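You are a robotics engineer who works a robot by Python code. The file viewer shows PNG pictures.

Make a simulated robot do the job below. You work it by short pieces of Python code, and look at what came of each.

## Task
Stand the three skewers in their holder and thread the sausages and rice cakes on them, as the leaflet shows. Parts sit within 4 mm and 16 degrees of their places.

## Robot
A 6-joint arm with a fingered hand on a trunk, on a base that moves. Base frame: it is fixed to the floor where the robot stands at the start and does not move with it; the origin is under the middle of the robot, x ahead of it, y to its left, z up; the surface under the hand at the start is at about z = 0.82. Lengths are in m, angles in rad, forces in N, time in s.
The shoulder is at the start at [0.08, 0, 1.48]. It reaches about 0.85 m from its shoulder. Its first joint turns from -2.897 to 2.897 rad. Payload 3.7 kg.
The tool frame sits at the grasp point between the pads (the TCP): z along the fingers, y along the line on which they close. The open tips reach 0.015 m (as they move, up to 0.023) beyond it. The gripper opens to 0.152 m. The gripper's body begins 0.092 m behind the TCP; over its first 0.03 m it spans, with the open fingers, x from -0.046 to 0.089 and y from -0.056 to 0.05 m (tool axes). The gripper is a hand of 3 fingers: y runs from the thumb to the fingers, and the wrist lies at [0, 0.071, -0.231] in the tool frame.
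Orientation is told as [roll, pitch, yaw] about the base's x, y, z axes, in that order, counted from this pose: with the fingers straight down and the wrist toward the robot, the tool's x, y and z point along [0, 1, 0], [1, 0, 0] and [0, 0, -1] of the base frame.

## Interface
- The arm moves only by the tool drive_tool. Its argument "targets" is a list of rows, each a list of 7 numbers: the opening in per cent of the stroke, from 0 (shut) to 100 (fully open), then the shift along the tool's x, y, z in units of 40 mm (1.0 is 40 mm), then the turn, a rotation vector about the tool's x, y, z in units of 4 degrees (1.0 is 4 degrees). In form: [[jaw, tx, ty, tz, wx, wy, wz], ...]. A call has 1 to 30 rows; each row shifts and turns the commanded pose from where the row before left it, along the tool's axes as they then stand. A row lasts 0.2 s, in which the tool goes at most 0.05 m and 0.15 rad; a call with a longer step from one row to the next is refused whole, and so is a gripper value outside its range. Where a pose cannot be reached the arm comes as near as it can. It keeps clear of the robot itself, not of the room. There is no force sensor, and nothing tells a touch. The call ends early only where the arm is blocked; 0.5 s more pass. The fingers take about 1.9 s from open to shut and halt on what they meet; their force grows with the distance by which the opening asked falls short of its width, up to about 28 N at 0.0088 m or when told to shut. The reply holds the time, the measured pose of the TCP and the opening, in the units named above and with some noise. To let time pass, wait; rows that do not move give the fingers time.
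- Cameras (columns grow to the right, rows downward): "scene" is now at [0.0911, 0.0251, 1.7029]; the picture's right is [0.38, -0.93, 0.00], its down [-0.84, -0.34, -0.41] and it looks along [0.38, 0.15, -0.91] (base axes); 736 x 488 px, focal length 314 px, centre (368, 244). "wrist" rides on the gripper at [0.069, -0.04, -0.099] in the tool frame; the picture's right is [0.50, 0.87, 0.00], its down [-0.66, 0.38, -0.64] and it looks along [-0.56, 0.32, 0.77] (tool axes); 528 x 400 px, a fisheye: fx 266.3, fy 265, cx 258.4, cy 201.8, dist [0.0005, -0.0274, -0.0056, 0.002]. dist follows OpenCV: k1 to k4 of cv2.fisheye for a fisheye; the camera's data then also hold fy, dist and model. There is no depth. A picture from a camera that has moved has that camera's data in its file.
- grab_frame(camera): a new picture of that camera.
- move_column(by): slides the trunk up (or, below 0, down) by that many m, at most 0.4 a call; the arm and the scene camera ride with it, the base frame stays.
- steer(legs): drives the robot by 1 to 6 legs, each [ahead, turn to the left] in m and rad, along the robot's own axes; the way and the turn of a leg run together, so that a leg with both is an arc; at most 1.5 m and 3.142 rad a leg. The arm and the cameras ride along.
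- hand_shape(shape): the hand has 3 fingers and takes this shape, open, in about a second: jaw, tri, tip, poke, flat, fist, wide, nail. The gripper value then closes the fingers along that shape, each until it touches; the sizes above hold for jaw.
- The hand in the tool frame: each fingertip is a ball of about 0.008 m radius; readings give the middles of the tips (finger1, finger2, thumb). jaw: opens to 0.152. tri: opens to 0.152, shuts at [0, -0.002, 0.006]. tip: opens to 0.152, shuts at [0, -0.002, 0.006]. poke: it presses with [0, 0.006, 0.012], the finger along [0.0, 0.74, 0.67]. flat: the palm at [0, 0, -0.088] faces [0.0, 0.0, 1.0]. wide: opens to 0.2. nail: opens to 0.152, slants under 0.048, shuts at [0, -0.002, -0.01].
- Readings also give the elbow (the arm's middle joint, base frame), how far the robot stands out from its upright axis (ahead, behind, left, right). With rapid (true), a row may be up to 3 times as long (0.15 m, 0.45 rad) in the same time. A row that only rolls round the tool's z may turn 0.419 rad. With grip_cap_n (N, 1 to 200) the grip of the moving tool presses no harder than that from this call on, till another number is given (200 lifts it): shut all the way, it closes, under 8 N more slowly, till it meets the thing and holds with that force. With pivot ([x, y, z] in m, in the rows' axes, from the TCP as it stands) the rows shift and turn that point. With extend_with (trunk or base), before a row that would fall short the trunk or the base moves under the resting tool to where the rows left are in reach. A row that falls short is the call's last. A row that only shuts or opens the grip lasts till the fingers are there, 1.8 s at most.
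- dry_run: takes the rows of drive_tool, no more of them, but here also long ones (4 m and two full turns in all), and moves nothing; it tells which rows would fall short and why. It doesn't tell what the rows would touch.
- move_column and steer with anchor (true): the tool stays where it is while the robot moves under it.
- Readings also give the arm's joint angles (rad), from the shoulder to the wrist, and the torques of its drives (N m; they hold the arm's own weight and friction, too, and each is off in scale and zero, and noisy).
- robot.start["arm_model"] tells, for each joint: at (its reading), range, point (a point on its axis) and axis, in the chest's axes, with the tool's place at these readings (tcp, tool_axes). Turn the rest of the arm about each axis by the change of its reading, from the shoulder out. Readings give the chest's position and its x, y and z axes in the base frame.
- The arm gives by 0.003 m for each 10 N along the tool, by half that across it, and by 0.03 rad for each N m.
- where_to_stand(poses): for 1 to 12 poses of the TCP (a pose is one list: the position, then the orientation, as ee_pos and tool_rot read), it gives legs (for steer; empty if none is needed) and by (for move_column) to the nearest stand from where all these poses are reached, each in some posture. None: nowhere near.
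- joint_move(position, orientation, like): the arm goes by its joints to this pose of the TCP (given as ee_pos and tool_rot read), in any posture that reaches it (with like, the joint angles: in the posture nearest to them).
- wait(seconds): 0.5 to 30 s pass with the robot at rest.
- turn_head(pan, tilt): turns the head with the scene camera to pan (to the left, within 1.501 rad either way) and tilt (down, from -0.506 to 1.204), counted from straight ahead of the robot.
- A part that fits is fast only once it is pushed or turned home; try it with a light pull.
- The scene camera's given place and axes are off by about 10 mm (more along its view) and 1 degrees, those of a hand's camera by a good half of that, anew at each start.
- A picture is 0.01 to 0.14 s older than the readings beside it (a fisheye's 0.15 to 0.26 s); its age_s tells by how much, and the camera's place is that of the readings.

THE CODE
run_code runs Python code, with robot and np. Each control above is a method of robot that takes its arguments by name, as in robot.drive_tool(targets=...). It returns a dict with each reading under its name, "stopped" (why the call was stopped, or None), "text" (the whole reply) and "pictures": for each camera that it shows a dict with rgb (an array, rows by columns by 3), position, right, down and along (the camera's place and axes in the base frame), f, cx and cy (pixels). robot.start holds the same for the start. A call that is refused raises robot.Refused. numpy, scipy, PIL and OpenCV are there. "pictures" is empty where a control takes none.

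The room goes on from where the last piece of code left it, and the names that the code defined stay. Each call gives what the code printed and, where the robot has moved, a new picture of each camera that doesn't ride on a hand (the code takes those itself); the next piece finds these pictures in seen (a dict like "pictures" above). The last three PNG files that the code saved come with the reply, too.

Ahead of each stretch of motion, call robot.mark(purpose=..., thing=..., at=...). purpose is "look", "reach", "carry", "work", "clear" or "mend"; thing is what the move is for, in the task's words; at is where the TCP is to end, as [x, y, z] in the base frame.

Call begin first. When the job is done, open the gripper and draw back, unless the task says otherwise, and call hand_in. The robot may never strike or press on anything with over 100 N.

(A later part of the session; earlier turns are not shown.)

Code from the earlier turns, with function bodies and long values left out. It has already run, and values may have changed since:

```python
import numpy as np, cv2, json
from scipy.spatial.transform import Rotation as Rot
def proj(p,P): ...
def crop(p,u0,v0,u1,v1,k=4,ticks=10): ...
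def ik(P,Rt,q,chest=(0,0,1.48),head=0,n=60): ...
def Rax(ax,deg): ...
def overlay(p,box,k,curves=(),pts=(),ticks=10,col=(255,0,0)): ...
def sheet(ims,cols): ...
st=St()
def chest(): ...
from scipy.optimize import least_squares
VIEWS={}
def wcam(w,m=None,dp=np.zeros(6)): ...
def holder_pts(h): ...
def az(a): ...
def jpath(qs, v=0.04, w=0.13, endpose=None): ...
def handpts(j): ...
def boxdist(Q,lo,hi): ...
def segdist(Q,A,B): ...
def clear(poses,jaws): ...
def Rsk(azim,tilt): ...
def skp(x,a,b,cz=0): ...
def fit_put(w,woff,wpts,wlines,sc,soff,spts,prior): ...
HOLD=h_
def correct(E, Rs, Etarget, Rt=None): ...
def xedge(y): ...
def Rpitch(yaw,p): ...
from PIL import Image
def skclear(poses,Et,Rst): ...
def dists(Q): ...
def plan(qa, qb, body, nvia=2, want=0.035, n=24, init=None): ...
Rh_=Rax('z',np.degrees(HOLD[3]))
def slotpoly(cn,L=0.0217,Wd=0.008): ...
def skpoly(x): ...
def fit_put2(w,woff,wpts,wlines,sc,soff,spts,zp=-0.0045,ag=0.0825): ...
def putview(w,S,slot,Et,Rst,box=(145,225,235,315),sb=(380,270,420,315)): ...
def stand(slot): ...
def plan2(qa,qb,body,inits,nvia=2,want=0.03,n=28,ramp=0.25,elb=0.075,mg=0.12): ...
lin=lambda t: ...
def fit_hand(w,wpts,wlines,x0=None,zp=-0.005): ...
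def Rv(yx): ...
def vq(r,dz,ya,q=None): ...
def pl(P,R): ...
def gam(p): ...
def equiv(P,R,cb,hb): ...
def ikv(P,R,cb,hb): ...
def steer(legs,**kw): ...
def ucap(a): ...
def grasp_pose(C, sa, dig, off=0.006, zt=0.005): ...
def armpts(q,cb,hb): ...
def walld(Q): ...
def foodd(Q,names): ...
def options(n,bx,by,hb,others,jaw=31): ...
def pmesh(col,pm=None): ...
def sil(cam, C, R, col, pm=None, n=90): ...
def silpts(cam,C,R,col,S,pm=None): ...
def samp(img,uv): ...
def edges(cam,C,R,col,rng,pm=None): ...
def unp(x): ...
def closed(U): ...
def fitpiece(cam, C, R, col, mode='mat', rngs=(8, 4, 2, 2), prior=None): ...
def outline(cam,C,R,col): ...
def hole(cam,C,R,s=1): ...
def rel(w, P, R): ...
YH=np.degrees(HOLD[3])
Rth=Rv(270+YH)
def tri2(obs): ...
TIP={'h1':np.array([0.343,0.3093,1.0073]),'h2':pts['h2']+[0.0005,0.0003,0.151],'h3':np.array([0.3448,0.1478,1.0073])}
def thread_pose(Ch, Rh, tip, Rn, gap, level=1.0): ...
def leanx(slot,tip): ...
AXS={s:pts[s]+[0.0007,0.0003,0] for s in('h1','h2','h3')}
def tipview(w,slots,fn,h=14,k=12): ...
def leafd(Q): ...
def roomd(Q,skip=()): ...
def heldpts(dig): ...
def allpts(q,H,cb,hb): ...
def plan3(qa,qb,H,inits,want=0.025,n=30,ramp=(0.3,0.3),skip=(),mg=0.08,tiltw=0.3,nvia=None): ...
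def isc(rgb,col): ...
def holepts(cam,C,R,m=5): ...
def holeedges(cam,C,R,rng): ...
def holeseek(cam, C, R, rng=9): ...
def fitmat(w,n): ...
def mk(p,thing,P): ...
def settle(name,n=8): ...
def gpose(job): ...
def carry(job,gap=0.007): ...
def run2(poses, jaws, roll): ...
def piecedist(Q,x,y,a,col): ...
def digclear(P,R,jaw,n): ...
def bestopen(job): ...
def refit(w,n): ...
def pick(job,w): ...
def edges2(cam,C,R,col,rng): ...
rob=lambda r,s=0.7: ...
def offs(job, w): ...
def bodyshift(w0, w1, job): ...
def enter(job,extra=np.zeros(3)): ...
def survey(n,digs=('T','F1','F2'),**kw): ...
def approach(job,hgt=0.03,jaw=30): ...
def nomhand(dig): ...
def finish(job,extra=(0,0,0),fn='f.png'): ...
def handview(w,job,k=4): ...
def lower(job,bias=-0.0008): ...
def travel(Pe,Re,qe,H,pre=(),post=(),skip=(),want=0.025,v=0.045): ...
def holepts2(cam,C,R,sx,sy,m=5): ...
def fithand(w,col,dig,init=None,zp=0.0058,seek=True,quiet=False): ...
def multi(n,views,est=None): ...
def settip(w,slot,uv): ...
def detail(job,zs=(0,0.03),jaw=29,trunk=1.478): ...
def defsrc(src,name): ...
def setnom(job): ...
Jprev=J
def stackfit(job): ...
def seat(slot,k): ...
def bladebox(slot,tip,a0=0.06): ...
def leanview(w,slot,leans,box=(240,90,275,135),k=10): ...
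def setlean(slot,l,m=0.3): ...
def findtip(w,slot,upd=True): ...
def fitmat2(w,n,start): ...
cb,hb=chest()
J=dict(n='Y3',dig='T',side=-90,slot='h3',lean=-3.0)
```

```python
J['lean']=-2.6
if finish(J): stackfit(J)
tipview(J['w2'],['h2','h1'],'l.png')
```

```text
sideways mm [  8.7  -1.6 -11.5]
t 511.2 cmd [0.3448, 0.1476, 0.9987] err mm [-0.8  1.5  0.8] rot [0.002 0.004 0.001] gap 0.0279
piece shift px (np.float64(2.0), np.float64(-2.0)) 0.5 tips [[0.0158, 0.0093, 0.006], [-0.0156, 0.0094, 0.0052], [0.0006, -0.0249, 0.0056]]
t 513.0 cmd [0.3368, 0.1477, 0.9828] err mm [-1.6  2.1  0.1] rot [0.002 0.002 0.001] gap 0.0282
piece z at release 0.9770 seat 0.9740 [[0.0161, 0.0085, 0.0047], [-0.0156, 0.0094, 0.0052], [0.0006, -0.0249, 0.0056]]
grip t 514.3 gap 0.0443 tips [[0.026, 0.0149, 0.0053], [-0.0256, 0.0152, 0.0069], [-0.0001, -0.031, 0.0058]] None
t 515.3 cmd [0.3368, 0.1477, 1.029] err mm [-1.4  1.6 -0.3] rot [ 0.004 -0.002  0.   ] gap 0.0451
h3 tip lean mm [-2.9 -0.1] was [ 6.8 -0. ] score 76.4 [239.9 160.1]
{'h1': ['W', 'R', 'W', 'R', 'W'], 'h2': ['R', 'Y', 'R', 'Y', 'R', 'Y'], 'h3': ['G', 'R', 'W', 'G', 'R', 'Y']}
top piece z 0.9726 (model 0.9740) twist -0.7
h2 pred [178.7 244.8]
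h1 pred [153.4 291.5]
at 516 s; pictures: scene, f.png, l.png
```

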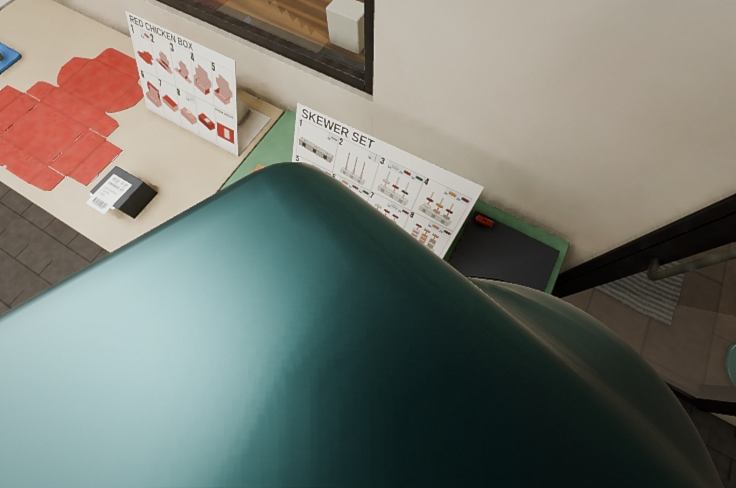

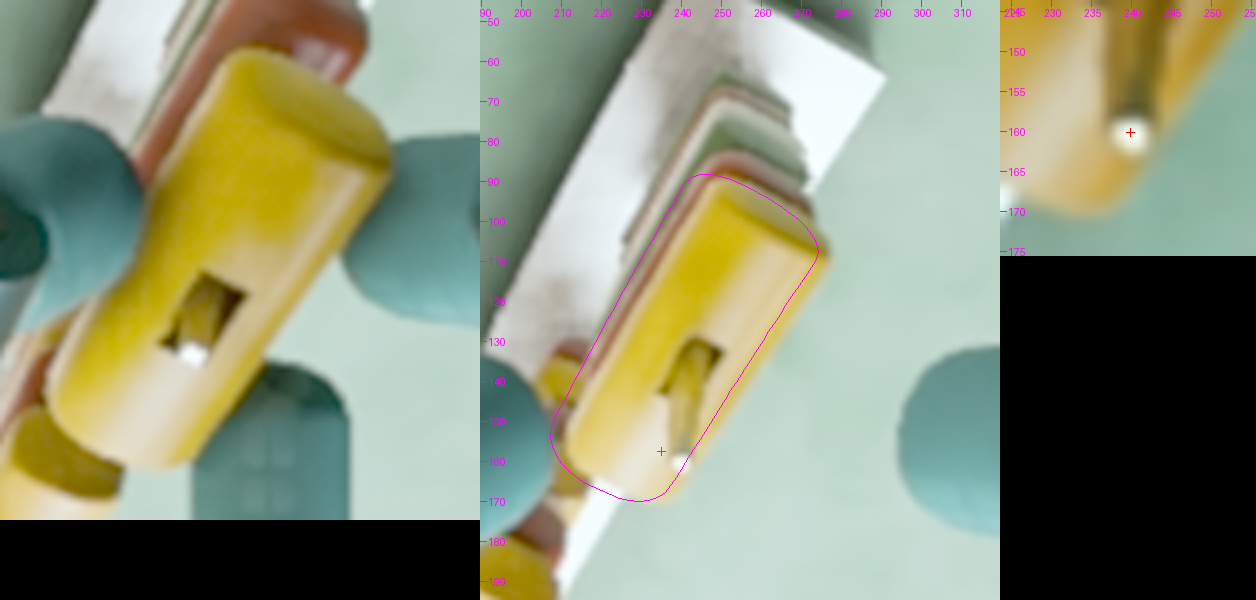

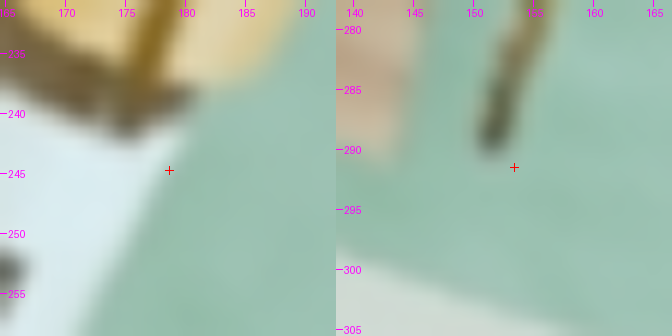

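```python
J3=J
Image.fromarray(J3['w2']['rgb']).resize((1056,800),Image.LANCZOS).save('a.png')
```

```text
at 516 s; pictures: a.png
```

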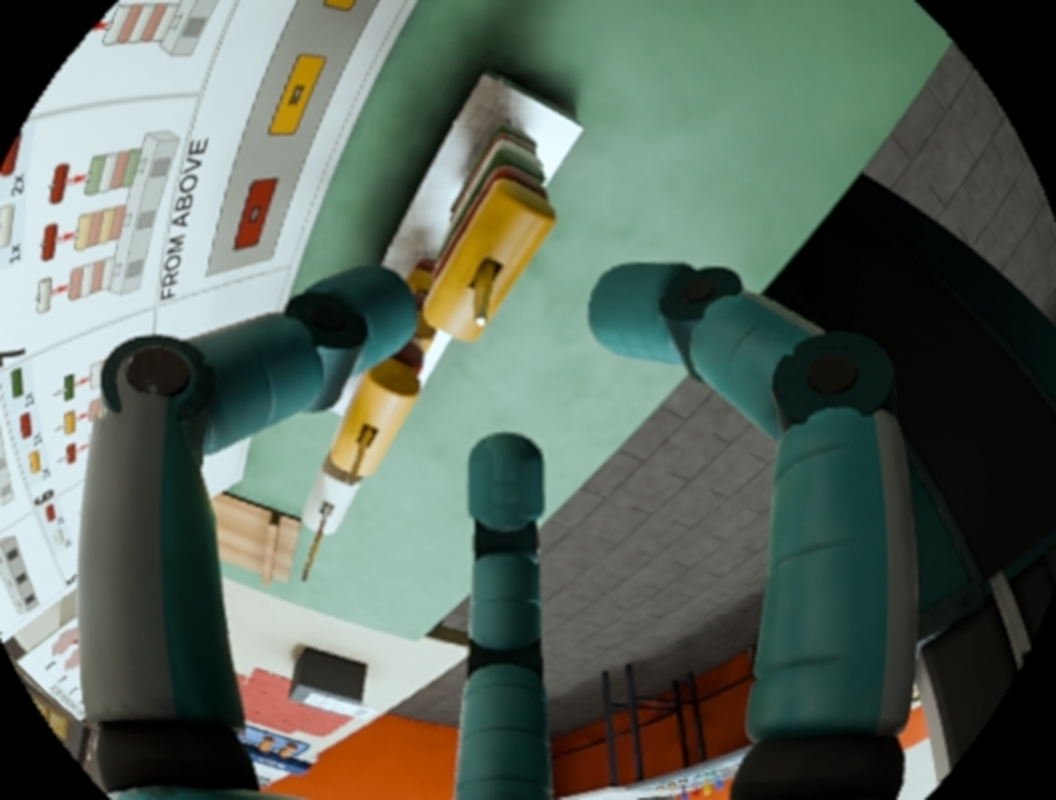

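```python
cb,hb=chest()
J=dict(n='R1',dig='T',side=-90,slot='h1',tilt=[3,0,0],dz=0.0005,dyaw=2,preyaw=2,trunk=1.44,preoff=np.array([0,-0.005,0]),lean=-2.6)
setnom(J)
for tr in (1.478,1.46,1.44,1.42):
    print('trunk',tr); detail(J,trunk=tr)
# trunk way clearance for candidate trunks
for tr in (1.478,1.46,1.45,1.44):
  for py in (2,3):
    for po in (-0.005,-0.008):
        Pg,Rg=gpose(J); dz=cb[2]-tr; dz=dz if dz>0.005 else 0
        Rp=Rax('z',py)@Rg; Pp=Pg+[0,0,0.03+dz]+[0,po,0]; m,q=ikv(Pp,Rp,cb,hb)
        ds=[(lambda X:(roomd(X[:,:3])-X[:,3]).min(1))(allpts(q,handpts(29),cb-[0,0,dz*t],hb)[0]) for t in np.linspace(0,1,8)]
        print(tr,py,po,'m %.2f'%m,q.round(2),(np.min(ds,0)*1000).round(0))
```

```text
trunk 1.478
[3, 0, 0] 2 0 m 0.26 q7 2.69 [('mat', 0, 0), ('leaf', 19, 36), ('wall', 10, 24), ('food', 8930, 31)]
[3, 0, 0] 2 0.03 m 0.20 q7 2.80 [('mat', 30, 0), ('leaf', 13, 36), ('wall', 10, 24), ('food', 8930, 31)]
trunk 1.46
[3, 0, 0] 2 0 m 0.23 q7 2.77 [('mat', 0, 0), ('leaf', 19, 36), ('wall', 10, 24), ('food', 8930, 31)]
[3, 0, 0] 2 0.03 m 0.16 q7 2.84 [('mat', 30, 0), ('leaf', 13, 36), ('wall', 10, 24), ('food', 8930, 31)]
trunk 1.44
[3, 0, 0] 2 0 m 0.18 q7 2.82 [('mat', 0, 0), ('leaf', 18, 36), ('wall', 10, 24), ('food', 8930, 31)]
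[3, 0, 0] 2 0.03 m 0.13 q7 2.87 [('mat', 30, 0), ('leaf', 13, 36), ('wall', 10, 24), ('food', 8930, 31)]
trunk 1.42
[3, 0, 0] 2 0 m 0.15 q7 2.85 [('mat', 0, 0), ('leaf', 18, 36), ('wall', 10, 24), ('food', 8930, 31)]
[3, 0, 0] 2 0.03 m 0.11 q7 2.89 [('mat', 30, 0), ('leaf', 13, 36), ('wall', 10, 24), ('food', 8930, 31)]
1.478 2 -0.005 m 0.27 [-0.26  0.52  0.    0.84  0.32 -0.7   2.73] [ 42.  30. 289.  21.  11.  19. 305. 313. 239. 241. 180. 191.]
1.478 2 -0.008 m 0.28 [-0.25  0.52  0.    0.83  0.33 -0.7   2.72] [ 42.  30. 290.  24.  11.  19. 306. 314. 240. 242. 182. 192.]
1.478 3 -0.005 m 0.30 [-0.25  0.52  0.    0.83  0.34 -0.71  2.7 ] [ 42.  30. 289.  23.  10.  19. 306. 314. 239. 242. 181. 192.]
1.478 3 -0.008 m 0.31 [-0.25  0.52  0.    0.83  0.34 -0.71  2.69] [ 42.  30. 290.  26.  10.  19. 307. 315. 241. 243. 182. 193.]
1.46 2 -0.005 m 0.23 [-0.26  0.5   0.    0.95  0.29 -0.78  2.77] [ 42.  30. 274.  21.  11.  19. 293. 299. 225. 225. 163. 172.]
1.46 2 -0.008 m 0.24 [-0.25  0.5   0.    0.94  0.3  -0.78  2.76] [ 42.  30. 274.  24.  11.  19. 295. 300. 226. 226. 164. 173.]
1.46 3 -0.005 m 0.26 [-0.25  0.5   0.    0.94  0.31 -0.79  2.74] [ 42.  30. 274.  22.  10.  19. 294. 300. 225. 226. 164. 173.]
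1.46 3 -0.008 m 0.27 [-0.25  0.5   0.    0.94  0.31 -0.79  2.73] [ 42.  30. 275.  25.  10.  19. 295. 301. 227. 227. 165. 174.]
1.45 2 -0.005 m 0.22 [-0.26  0.49  0.    1.    0.28 -0.83  2.78] [ 42.  30. 262.  21.  11.  19. 287. 292. 217. 217. 154. 162.]
1.45 2 -0.008 m 0.23 [-0.25  0.49  0.    1.    0.29 -0.83  2.77] [ 42.  30. 263.  24.  11.  19. 289. 293. 219. 218. 155. 163.]
1.45 3 -0.005 m 0.24 [-0.25  0.49  0.    1.    0.3  -0.83  2.76] [ 42.  30. 263.  22.  10.  19. 288. 292. 218. 218. 155. 163.]
1.45 3 -0.008 m 0.25 [-0.25  0.49  0.    1.    0.3  -0.83  2.75] [ 42.  30. 264.  25.  10.  19. 290. 294. 219. 219. 156. 164.]
1.44 2 -0.005 m 0.20 [-0.26  0.48  0.    1.06  0.27 -0.87  2.8 ] [ 42.  30. 251.  21.  11.  19. 282. 285. 211. 209. 146. 153.]
1.44 2 -0.008 m 0.21 [-0.25  0.48  0.    1.05  0.27 -0.87  2.79] [ 42.  30. 252.  24.  11.  19. 284. 286. 212. 210. 147. 154.]
1.44 3 -0.005 m 0.23 [-0.25  0.48  0.    1.05  0.28 -0.88  2.77] [ 42.  30. 252.  22.  10.  19. 283. 286. 212. 210. 147. 153.]
1.44 3 -0.008 m 0.23 [-0.25  0.48  0.    1.05  0.29 -0.88  2.77] [ 42.  30. 253.  25.  10.  19. 284. 287. 213. 211. 148. 154.]
at 516 s; pictures: none, as the robot has not moved
```

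```python
Pg,Rg=gpose(J)
for tr in (1.478,1.46,1.44):
    m,q=ikv(Pg,Rg,np.r_[cb[:2],tr],hb); print(tr,m,q.round(2), ik(Pg,Rg,q,np.r_[cb[:2],tr],hb)[1])
print(st.last['joint angles'],cb)
J.pop('trunk'); J['preyaw']=2
Rp=Rax('z',2)@Rg; Pp=Pg+[0,0,0.03]+J['preoff']; m,qe=ikv(Pp,Rp,cb,hb)
poses,roll,d=travel(Pp,Rp,qe,handpts(29),post=[np.array([0,0,0.012])],want=0.022)
print(len(poses),roll,(d*1000).round(0))
```

```text
1.478 0.2558915890547628 [-0.27  0.6   0.    0.56  0.37 -0.5   2.69] 1.0863889869683829e-05
1.46 0.23050342661455714 [-0.27  0.54  0.    0.75  0.3  -0.62  2.77] 8.41061254746009e-06
1.44 0.18112436912491425 [-0.27  0.5   0.    0.9   0.26 -0.73  2.82] 3.143208540107756e-05
[-1.367, -0.316, 0.0, 2.478, -0.548, -1.682, -2.398] [0.102 0.035 1.477]
cost [1.344, 0.321, 0.272] len 0.68/0.42 tilt 59 clear [15, 21, 30, 44, 52, 53, 56, 60, 63, 63, 62, 58, 52, 47, 43, 39, 36, 32, 31, 36, 41, 37, 38, 63, 67, 53, 54, 58, 59, 54, 44, 36, 32, 32, 37, 38, 35, 27, 18, 11]
27 True [15. 21. 30. 44. 52. 53. 56. 60. 63. 63. 62. 58. 52. 47. 43. 39. 36. 32. 31. 36. 41. 37. 38. 63. 67. 53. 54. 58. 59. 54. 44. 36. 32. 32. 37. 38. 35. 27. 18. 11.]
at 516 s; pictures: none, as the robot has not moved
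```

```python
def torows(poses,jaw):
    rows=[]; P,R=st.P.copy(),st.R.copy()
    for Pn,Rn in poses:
        rows.append([jaw,*(R.T@(Pn-P)/0.04),*(np.degrees(Rot.from_matrix(R.T@Rn).as_rotvec())/4)]); P,R=Pn,Rn
    return [[float(x) for x in r] for r in rows]
r=robot.dry_run(targets=torows(poses+[(Pg+[0,0,0.015],Rg),(Pg,Rg)],29)); print(r['text'])
```

```text
every row is in reach
fingertips at the last pose, as now bent (base frame): [[0.68, -0.042, 0.841], [0.674, 0.012, 0.844], [0.723, -0.01, 0.843]]
at 516 s; pictures: scene
```

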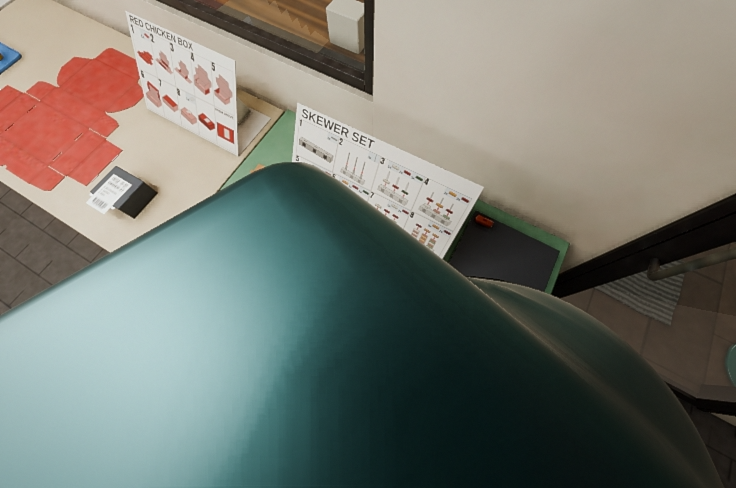

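```python
approach(J,jaw=29).save('p.png')
print(st.last['joint angles'],st.last['chest position'])
Image.fromarray(J['wp']['rgb']).resize((1056,800),Image.LANCZOS).save('a.png')
```

```text
cost [1.344, 0.321, 0.272] len 0.68/0.42 tilt 59 clear [15, 21, 30, 44, 52, 53, 56, 60, 63, 63, 62, 58, 52, 47, 43, 39, 36, 32, 31, 36, 41, 37, 38, 63, 67, 53, 54, 58, 59, 54, 44, 36, 32, 32, 37, 38, 35, 27, 18, 11]
t 522.2 cmd [0.692, -0.0198, 0.8784] err mm [-0.4  1.6  0.3] rot [-0.    -0.    -0.002] gap 0.0439
R1 at [0.6995, -0.0138] 94.5 moved mm [1.2 0. ] -0.1 n 82 20 res 0.28
[-0.26, 0.511, 0.0, 0.853, 0.314, -0.707, 2.737] [0.1031, 0.0354, 1.4772]
at 523 s; pictures: scene, p.png, a.png
```

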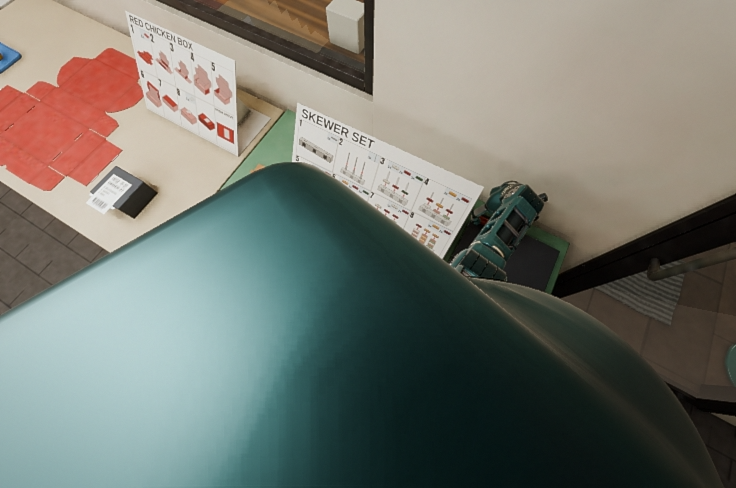

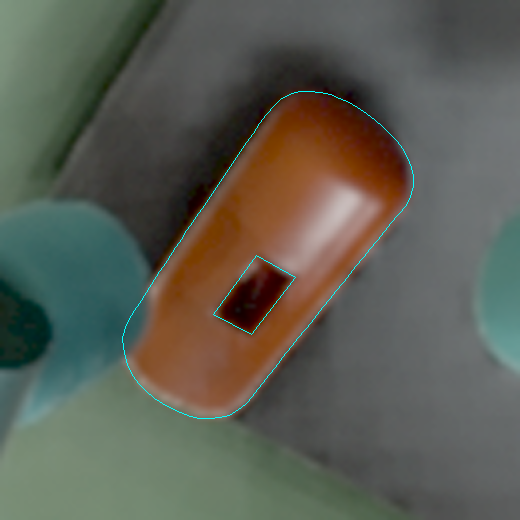

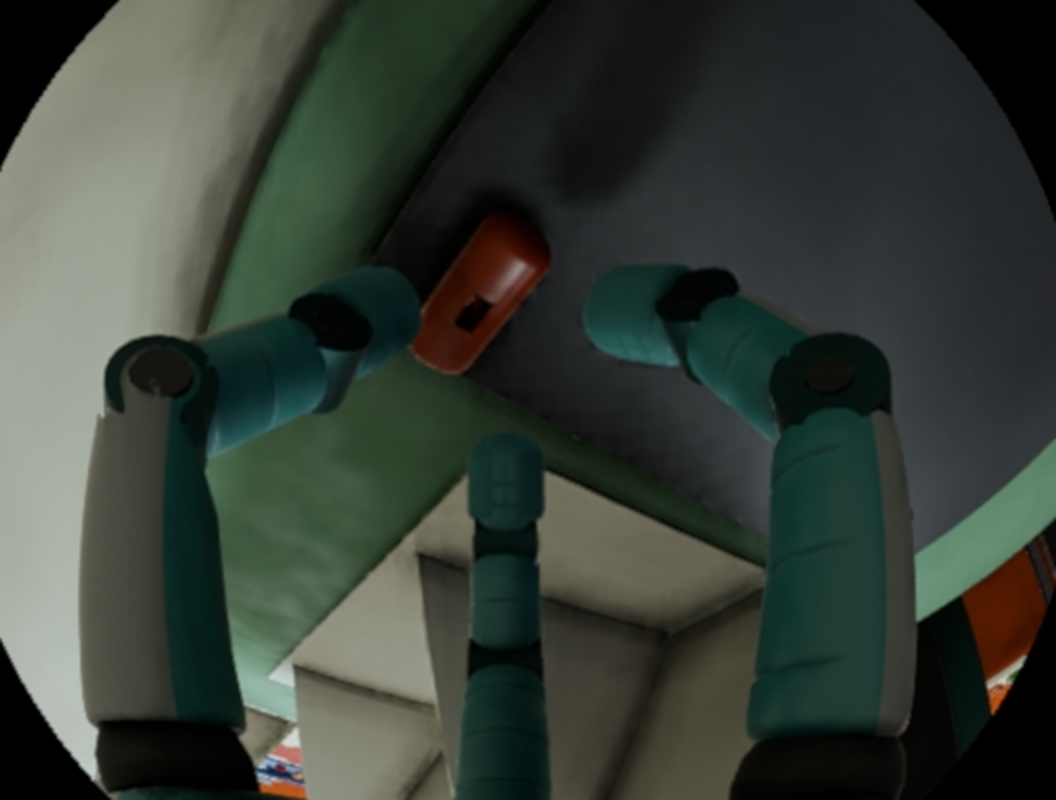

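```python
pick(J,J['wp']); print(st.last['finger_gap'],st.last['fingertips'],st.last['chest position'])
carry(J,gap=0.013,off=(-0.0105,0.002,0)).save('c.png'); tipview(J['w'],['h1','h2'],'l.png')
```

```text
open 30 shift [0. 0. 0.] own [3.3 4.5 5.3] others [1000. 1000. 1000.]
clear mm mat,leaflet,wall [ 0.2 24.   9.2]
t 524.3 cmd [0.6941, -0.0161, 0.8477] err mm [0.2 1.6 1.5] rot [-0.002  0.     0.004] gap 0.0443
grip t 525.8 gap 0.0267 tips [[0.0197, 0.0119, 0.0054], [-0.0164, 0.0096, 0.0061], [-0.0001, -0.0237, 0.007]] None
0.0267 [[0.0197, 0.0119, 0.0054], [-0.0164, 0.0096, 0.0061], [-0.0001, -0.0237, 0.007]] [0.1022, 0.0347, 1.4764]
cost [0.343, 0.284, 0.226] len 0.70/0.52 tilt 57 clear [12, 19, 30, 42, 48, 44, 36, 32, 32, 36, 40, 34, 32, 32, 44, 55, 54, 43, 39, 41, 43, 38, 37, 39, 45, 49, 52, 55, 58, 61, 64, 64, 64, 64, 53, 44, 39, 32, 24, 17]
t 532.6 cmd [0.325, 0.3097, 1.0352] err mm [0.5 1.8 1.9] rot [ 0.006 -0.004  0.   ] gap 0.0274
[[0.0208, 0.0106, 0.006], [-0.0164, 0.0096, 0.0061], [-0.0005, -0.023, 0.0061]]
in hand mm [-0.  -6.7  6. ] roll,pitch,yaw [ 1.2 -0.3 -1.2] hole [10.9  5.3] n 29 20 res 0.37 bottom [ 0.5 -6.8 15.1]
h1 pred [229.7 141.6]
h2 pred [321.6   8.6]
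at 533 s; pictures: scene, c.png, l.png
```

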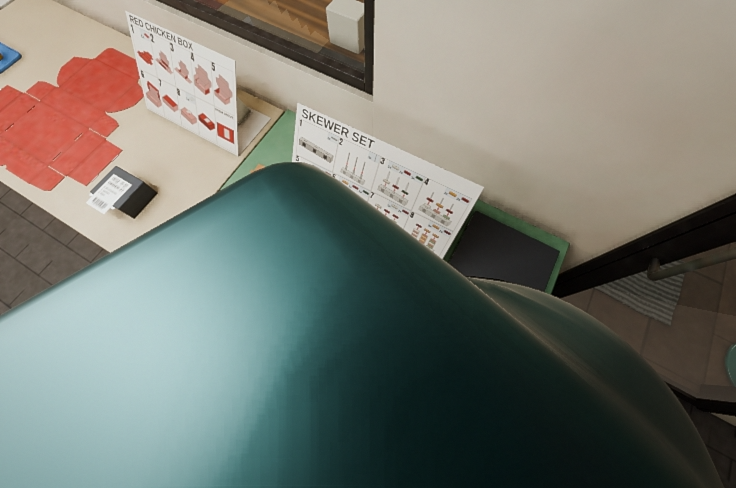

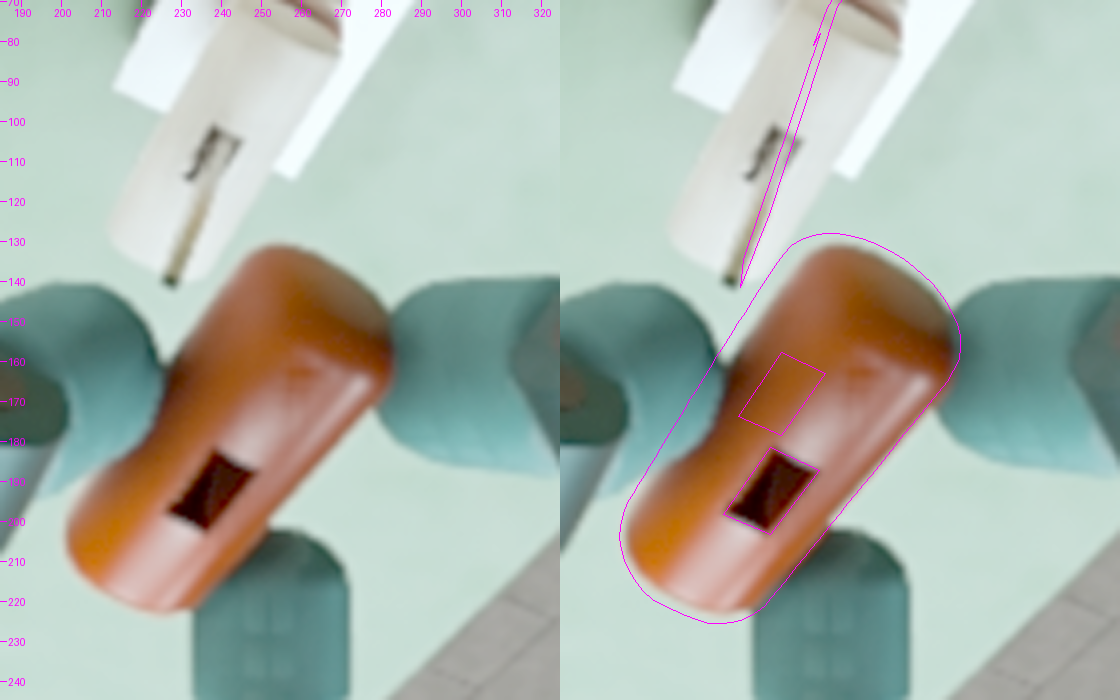

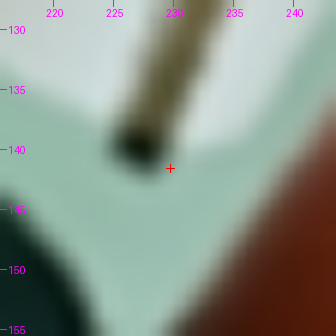

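```python
settip(J['w'],'h1',(227.1,139.8))
print('lean along',(TIP['h1']-AXS['h1'])@az(YH)*1000,'across',(TIP['h1']-AXS['h1'])@az(YH+90)*1000, YH)
if finish(J): stackfit(J)
```

```text
h1 [6.5 0.8]
lean along 6.575831656049228 across 0.39569534601375017 3.6276081720379776
sideways mm [ 11.2  -2.8 -13.8]
t 537.0 cmd [0.3352, 0.3068, 0.9973] err mm [0.2 0.7 1. ] rot [ 0.004  0.004 -0.004] gap 0.0276
piece shift px (np.float64(0.0), np.float64(1.0)) 0.79 tips [[0.0197, 0.0111, 0.0054], [-0.0164, 0.0096, 0.0061], [-0.0005, -0.023, 0.0061]]
t 538.6 cmd [0.3282, 0.3066, 0.9823] err mm [ 0.4 -0.2  0.6] rot [ 0.004  0.002 -0.004] gap 0.0278
piece z at release 0.9770 seat 0.9740 [[0.0197, 0.0111, 0.0054], [-0.0164, 0.0096, 0.0061], [-0.0005, -0.023, 0.0061]]
grip t 539.9 gap 0.0469 tips [[0.0274, 0.0162, 0.0056], [-0.0258, 0.0153, 0.0052], [-0.0002, -0.0309, 0.0063]] None
t 541.1 cmd [0.3282, 0.3066, 1.029] err mm [1.1 1.7 1.8] rot [ 0.003  0.    -0.003] gap 0.047
h1 tip lean mm [5.  1.4] was [6.5 0.8] score 106.8 [228.9 158.1]
{'h1': ['W', 'R', 'W', 'R', 'W', 'R'], 'h2': ['R', 'Y', 'R', 'Y', 'R', 'Y'], 'h3': ['G', 'R', 'W', 'G', 'R', 'Y']}
top piece z 0.9711 (model 0.9740) twist 0.6
at 542 s; pictures: scene, f.png
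```

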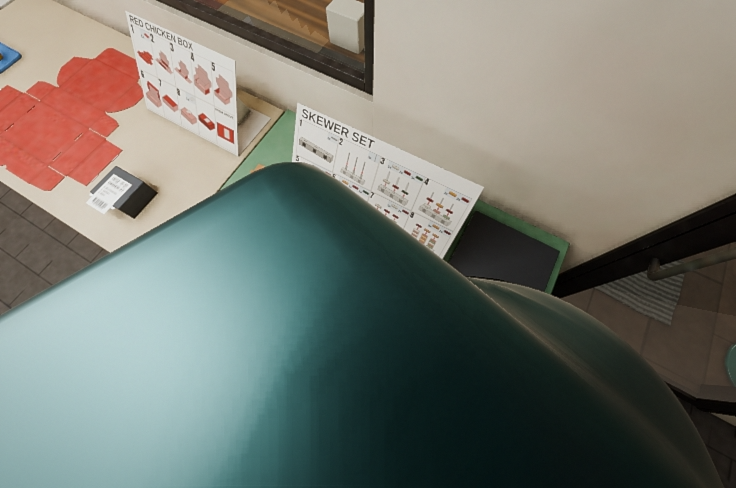

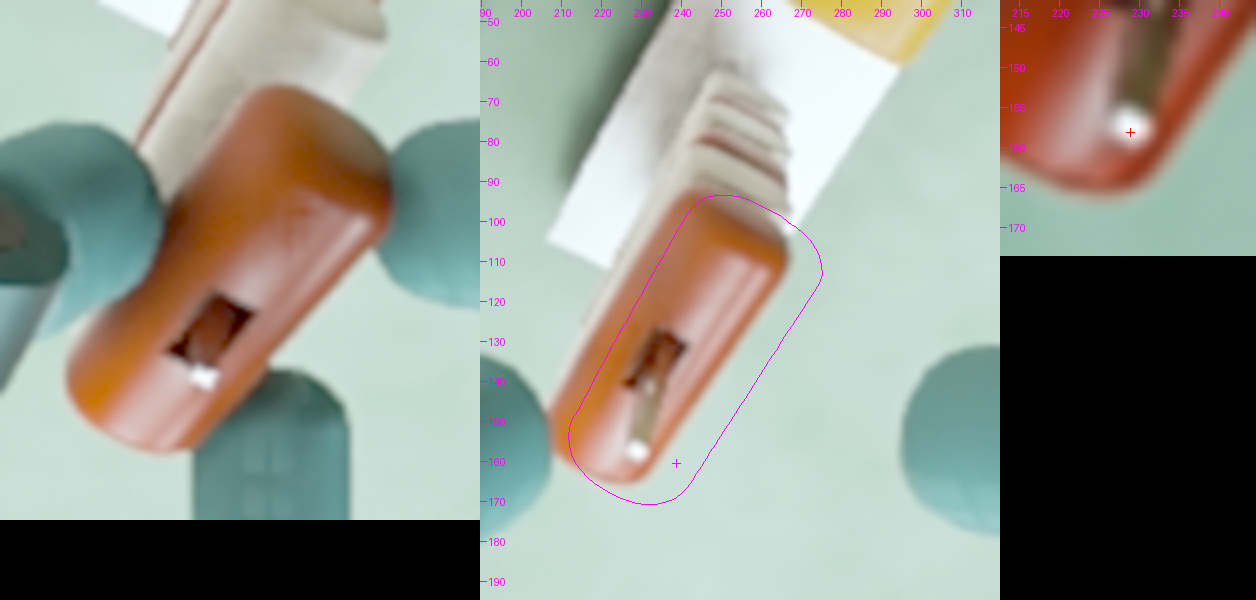

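```python
ims=[Image.fromarray(gam(J[k])['rgb'] if isinstance(gam(J[k]),dict) else np.array(gam(J[k]))) for k in ('w1','wr','w2')]
o=Image.new('RGB',(1500,1000))
for i,k in enumerate(('w1','wr','w2')):
    o.paste(crop(gam(J[k]),190,0,315,250,4,10),(i*500,0))
o.save('a.png')
Image.fromarray(J['w2']['rgb']).resize((1056,800),Image.LANCZOS).save('b.png')
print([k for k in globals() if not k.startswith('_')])
```

```text
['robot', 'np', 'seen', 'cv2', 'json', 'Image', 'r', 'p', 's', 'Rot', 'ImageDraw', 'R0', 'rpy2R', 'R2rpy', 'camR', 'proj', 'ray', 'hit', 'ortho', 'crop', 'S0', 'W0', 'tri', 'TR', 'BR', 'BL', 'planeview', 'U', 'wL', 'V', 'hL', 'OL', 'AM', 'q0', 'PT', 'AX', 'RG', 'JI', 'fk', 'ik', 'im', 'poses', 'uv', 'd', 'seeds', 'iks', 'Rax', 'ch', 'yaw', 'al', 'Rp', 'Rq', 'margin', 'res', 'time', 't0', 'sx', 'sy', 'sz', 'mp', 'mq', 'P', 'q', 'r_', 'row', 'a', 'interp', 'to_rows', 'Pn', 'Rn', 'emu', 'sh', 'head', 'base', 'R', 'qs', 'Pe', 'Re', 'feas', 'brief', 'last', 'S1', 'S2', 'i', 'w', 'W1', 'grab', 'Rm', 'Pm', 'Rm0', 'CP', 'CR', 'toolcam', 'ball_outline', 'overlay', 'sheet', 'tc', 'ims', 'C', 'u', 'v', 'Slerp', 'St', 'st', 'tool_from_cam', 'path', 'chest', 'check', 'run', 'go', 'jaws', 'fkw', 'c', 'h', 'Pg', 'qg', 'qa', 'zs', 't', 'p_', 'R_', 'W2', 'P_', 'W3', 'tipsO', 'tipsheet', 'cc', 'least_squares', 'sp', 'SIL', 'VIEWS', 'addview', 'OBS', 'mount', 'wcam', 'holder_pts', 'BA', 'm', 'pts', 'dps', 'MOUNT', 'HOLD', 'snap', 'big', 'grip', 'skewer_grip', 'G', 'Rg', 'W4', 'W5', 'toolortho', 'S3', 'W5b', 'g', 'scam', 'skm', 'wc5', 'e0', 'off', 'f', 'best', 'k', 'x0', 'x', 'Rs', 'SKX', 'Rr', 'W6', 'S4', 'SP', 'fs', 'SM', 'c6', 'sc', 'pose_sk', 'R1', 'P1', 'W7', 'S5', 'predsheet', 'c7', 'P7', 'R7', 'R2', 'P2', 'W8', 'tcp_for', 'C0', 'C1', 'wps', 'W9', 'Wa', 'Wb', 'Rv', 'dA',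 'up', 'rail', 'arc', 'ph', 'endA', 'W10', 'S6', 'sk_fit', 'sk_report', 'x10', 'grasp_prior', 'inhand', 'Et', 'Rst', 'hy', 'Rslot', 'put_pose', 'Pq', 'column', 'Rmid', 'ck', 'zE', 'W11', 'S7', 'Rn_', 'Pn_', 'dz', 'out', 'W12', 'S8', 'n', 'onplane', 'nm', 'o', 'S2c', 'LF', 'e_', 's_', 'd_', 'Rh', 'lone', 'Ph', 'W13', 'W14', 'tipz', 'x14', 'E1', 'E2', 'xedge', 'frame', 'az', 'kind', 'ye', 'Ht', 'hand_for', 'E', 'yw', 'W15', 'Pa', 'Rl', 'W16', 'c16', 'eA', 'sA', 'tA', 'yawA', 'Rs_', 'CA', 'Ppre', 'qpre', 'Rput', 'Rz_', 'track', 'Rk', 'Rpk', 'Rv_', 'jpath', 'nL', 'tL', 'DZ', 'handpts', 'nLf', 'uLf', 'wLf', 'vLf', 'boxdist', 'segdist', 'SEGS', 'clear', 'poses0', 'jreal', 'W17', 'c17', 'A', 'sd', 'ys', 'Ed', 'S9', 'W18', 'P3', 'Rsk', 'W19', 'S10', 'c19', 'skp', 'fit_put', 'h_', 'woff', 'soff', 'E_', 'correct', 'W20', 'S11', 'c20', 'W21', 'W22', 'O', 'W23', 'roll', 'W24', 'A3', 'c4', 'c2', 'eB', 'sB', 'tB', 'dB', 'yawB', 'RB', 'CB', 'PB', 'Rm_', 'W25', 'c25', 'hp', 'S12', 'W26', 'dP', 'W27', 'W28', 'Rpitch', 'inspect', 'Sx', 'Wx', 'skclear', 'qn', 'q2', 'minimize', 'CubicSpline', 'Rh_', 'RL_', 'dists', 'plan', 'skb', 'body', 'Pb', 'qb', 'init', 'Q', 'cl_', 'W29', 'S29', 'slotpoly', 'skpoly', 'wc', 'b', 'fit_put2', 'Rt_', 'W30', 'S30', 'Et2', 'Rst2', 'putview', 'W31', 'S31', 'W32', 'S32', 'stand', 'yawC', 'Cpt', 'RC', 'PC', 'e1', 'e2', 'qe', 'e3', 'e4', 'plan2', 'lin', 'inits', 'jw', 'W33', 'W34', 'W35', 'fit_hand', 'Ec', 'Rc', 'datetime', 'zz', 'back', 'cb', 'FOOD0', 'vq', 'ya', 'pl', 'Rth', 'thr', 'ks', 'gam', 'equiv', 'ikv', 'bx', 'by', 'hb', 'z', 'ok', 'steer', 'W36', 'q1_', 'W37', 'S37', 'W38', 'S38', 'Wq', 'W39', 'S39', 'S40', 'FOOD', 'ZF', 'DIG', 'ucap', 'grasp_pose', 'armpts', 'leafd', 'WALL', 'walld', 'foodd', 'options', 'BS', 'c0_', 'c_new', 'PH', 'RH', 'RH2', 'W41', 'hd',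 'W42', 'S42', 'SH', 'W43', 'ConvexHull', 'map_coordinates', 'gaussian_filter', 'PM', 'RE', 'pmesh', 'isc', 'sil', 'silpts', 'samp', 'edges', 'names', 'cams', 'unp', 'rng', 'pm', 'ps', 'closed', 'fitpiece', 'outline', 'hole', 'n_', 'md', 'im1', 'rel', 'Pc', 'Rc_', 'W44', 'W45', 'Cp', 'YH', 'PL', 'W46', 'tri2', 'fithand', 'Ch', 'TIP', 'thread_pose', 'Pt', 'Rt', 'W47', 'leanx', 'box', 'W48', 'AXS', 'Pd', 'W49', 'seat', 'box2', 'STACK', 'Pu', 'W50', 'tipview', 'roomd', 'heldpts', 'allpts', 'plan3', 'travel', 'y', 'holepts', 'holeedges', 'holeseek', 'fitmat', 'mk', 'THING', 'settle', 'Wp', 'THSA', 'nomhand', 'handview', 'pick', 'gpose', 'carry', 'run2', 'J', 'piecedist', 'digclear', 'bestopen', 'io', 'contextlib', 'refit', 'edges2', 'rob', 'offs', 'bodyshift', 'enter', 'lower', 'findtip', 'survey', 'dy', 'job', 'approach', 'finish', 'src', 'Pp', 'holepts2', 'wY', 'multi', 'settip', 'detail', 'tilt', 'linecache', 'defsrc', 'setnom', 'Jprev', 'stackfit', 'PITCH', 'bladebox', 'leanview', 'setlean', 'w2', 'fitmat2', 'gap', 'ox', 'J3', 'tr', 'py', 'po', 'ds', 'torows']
at 542 s; pictures: a.png, b.png
```

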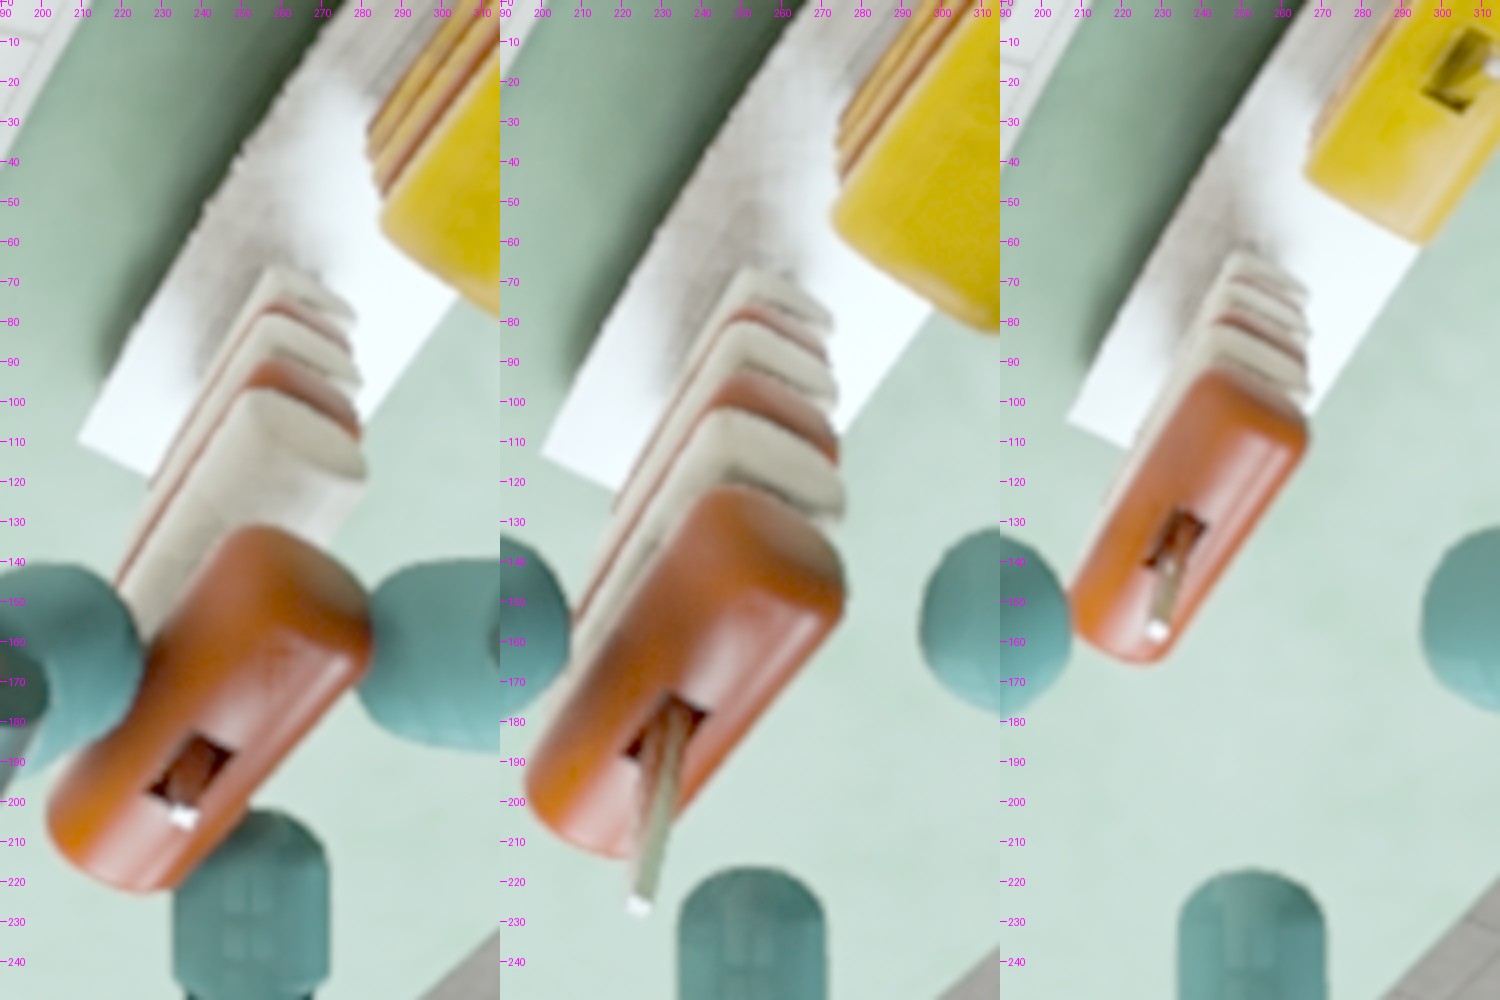

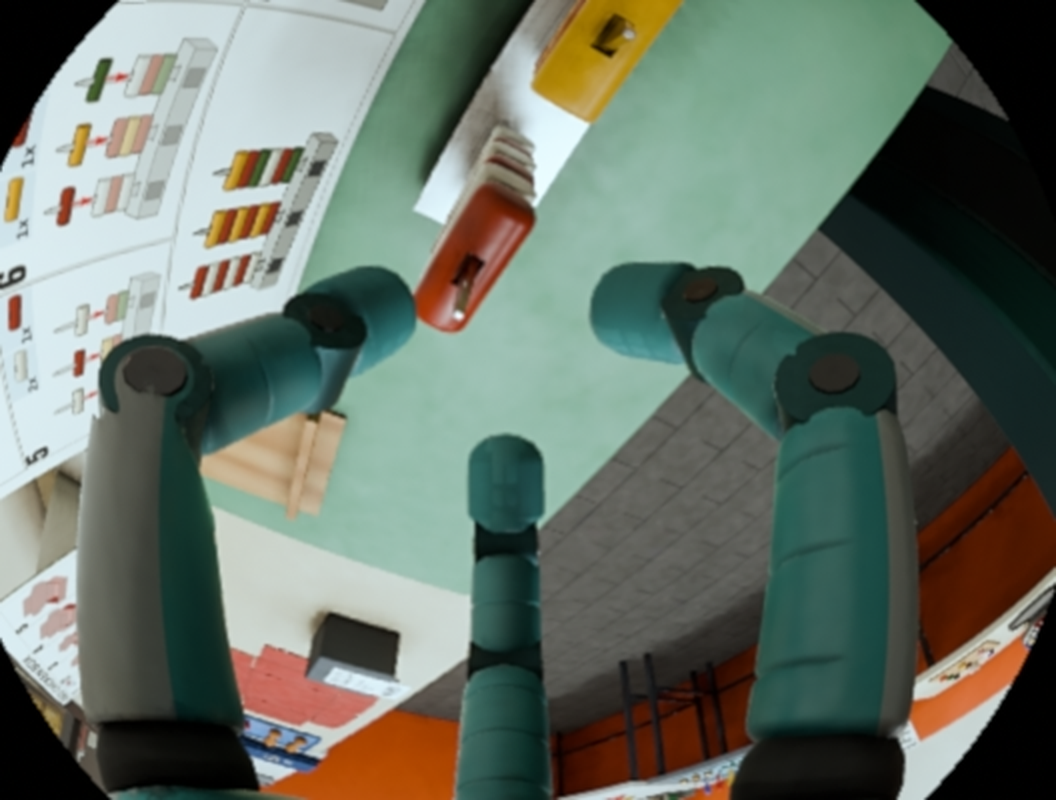

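```python
def holdlines(h,n=60):
    p=holder_pts(h); t=np.linspace(0,1,n)[:,None]
    return [p[a]*(1-t)+p[b]*t for a,b in (('hFL','hFR'),('hBL','hBR'),('hFL','hBL'),('hFR','hBR'))]
ims=[]
for w_ in (J['wr'],J['w2'],J3['w2']):
    wc=wcam(w_); box=(170,0,330,170) if w_ is not J3['w2'] else (150,20,310,190)
    ims.append(overlay(w_,box,4,[proj(wc,l) for l in holdlines(HOLD)],ticks=10,col=(255,0,255)))
sheet(ims,3).save('a.png')
print(list(VIEWS.keys()))
```

```text
['W0', 'W1', 'W2', 'W3', 'W4', 'W5', 'W5b', 'W6', 'W7', 'W8', 'W9', 'tmp', 'W10', 'W11', 'W12', 'W13', 'W14', 'W15', 'W16', 'W17', 'W18', 'W19', 'W20', 'W21', 'W22', 'W23', 'W24', 'W25', 'W26', 'W27', 'W28', 'W29', 'W30', 'W31', 'W32', 'W33', 'W34', 'W35', 'W36', 'W37', 'W38', 'W39', 'W41', 'W42', 'W43', 'W44', 'W45', 'W46', 'W47', 'W48', 'W49', 'W50', 'pR8', 'tR8', 'eR8', 'rR8', 'xR8', 'pG2', 'tG2', 'eG2', 'rG2', 'xG2', 'pY2', 'tY2', 'eY2', 'rY2', 'xY2', 'pR6', 'tR6', 'eR6', 'rR6', 'xR6', 'pR2', 'tR2', 'eR2', 'rR2', 'xR2', 'pW1', 'tW1', 'eW1', 'rW1', 'xW1', 'pW3', 'tW3', 'eW3', 'rW3', 'xW3', 'pR5', 'tR5', 'eR5', 'rR5', 'xR5', 'pY4', 'tY4', 'eY4', 'rY4', 'xY4', 'pG1', 'tG1', 'eG1', 'rG1', 'xG1', 'pR3', 'tR3', 'eR3', 'rR3', 'xR3', 'pR7', 'tR7', 'eR7', 'rR7', 'xR7', 'pW2', 'tW2', 'eW2', 'rW2', 'xW2', 'pR4', 'tR4', 'eR4', 'rR4', 'xR4', 'pY1', 'tY1', 'eY1', 'rY1', 'xY1', 'pY3', 'tY3', 'eY3', 'rY3', 'xY3', 'pR1', 'tR1', 'eR1', 'rR1', 'xR1']
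at 542 s; pictures: a.png
```

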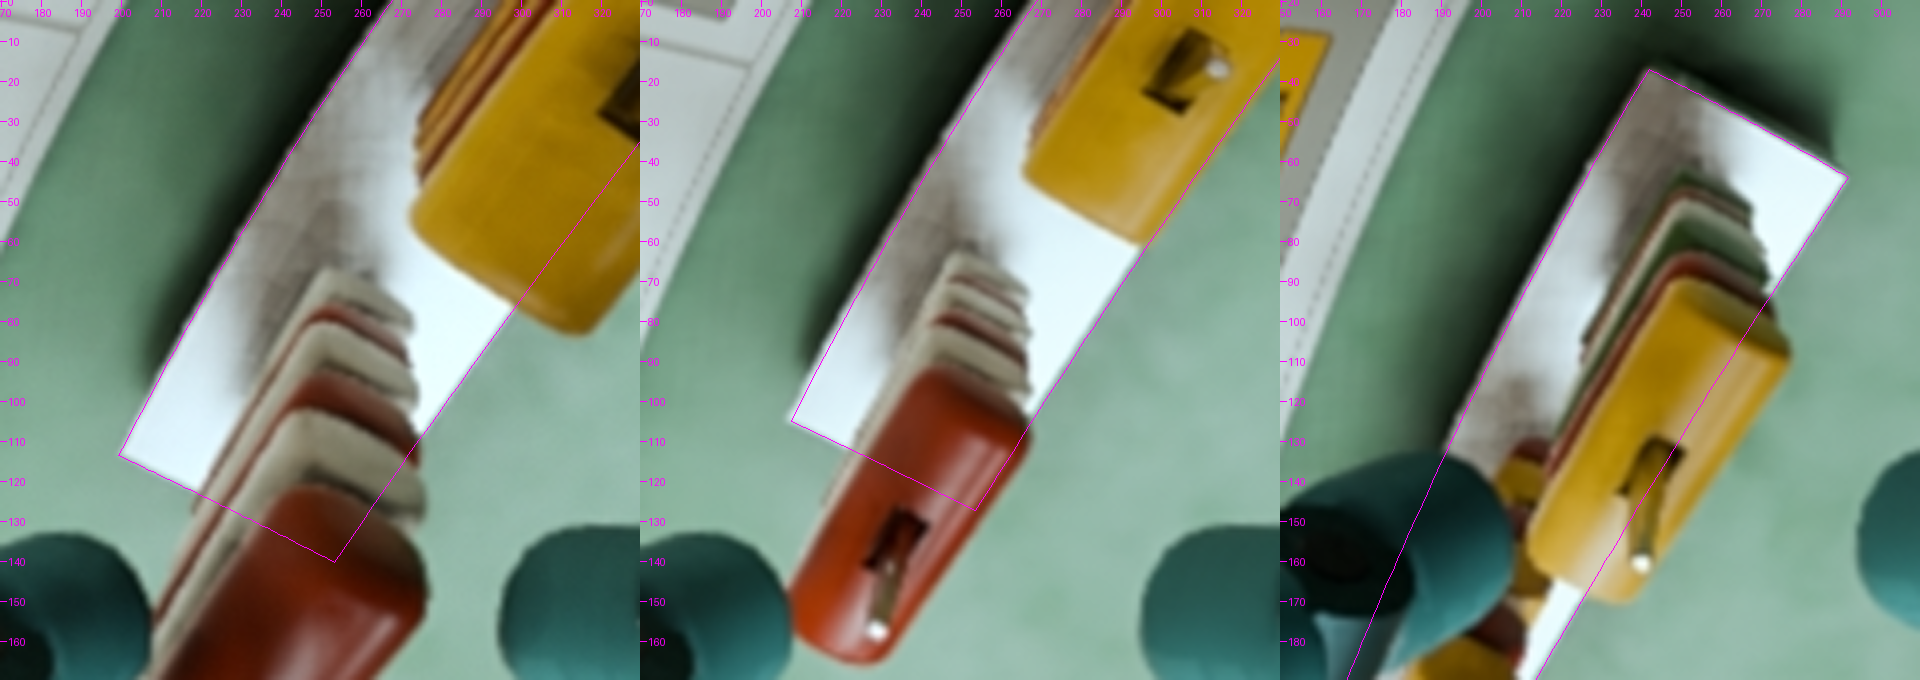

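```python
def topfit(ws,slot,k,col,x0,show=True,wh=1.0,wo=0.5):
    cams=[wcam(w_) for w_ in ws]; C0,R=seat(slot,k); x=np.array(x0,float)
    pose=lambda x:(np.r_[AXS[slot][:2],x[2]]+az(YH)*x[0]+az(YH+90)*x[1],Rax('z',np.degrees(x[3]/0.02))@R)
    for rng in (4,3,2,2):
        E=[]
        for c_ in cams:
            E.append((c_,holeedges(c_,*pose(x),rng),edges2(c_,*pose(x),col,rng)))
        def f(x):
            r=[]
            for c_,(Uh,Nh,ok),(S,U,N,ok2) in E:
                ins=lambda U:(U[:,0]>3)&(U[:,0]<524)&(U[:,1]>3)&(U[:,1]<396)
                r+=[wh*np.sum((holepts(c_,*pose(x))-Uh)*Nh,1)[ok&ins(Uh)],wo*np.sum((silpts(c_,*pose(x),col,S)-U)*N,1)[ok2&ins(U)]]
            return np.concatenate(r+[[ (x[2]-x0[2])/0.002 ]])
        s=least_squares(f,x,loss='soft_l1',x_scale=0.001); x=s.x
    print(slot,k,col,'along %.1f across %.1f z %.4f twist %.1f res %.2f n %d'%(x[0]*1e3,x[1]*1e3,x[2],np.degrees(x[3]/0.02),np.median(abs(s.fun)),len(s.fun)))
    ims=[]
    for w_,c_ in zip(ws,cams):
        u,v=np.round(np.ravel(proj(c_,pose(x)[0]))).astype(int); u=min(max(u,60),467); v=min(max(v,60),339)
        ims.append(overlay(w_,(u-60,v-60,u+60,v+60),4,[outline(c_,*pose(x),col),hole(c_,*pose(x))],ticks=10,col=(0,255,255)))
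    return x,ims
x1,i1=topfit([J['wr'],J['w2']],'h1',5,'R',[0.004,0.001,0.972,0])
x2,i2=topfit([J['w2']],'h2',5,'Y',[0.003,0.0,0.972,0])
x3,i3=topfit([J3['wr'],J3['w2']],'h3',5,'Y',[-0.002,0.0,0.972,0])
x2b,i2b=topfit([J3['w2']],'h2',5,'Y',[0.003,0.0,0.972,0])
print(Jprev['n'],Jprev['slot'], type(VIEWS['xY1']), VIEWS['xY1'].keys() if isinstance(VIEWS['xY1'],dict) else '')
sheet(i1+i2+i3+i2b,3).save('a.png')
```

```text
h1 5 R along 4.0 across 2.5 z 0.9684 twist -2.5 res 0.51 n 155
h2 5 Y along 6.3 across 0.7 z 0.9722 twist 3.2 res 0.33 n 62
h3 5 Y along -2.9 across -0.0 z 0.9716 twist -0.6 res 0.29 n 208
h2 5 Y along 5.4 across 1.6 z 0.9708 twist 0.4 res 0.19 n 99
W1 h3 <class 'dict'> dict_keys(['position', 'right', 'down', 'along', 'f', 'cx', 'cy', 'fy', 'dist', 'model', 'age_s', 'rgb', 'tips', 'P', 'R'])
at 542 s; pictures: a.png
```

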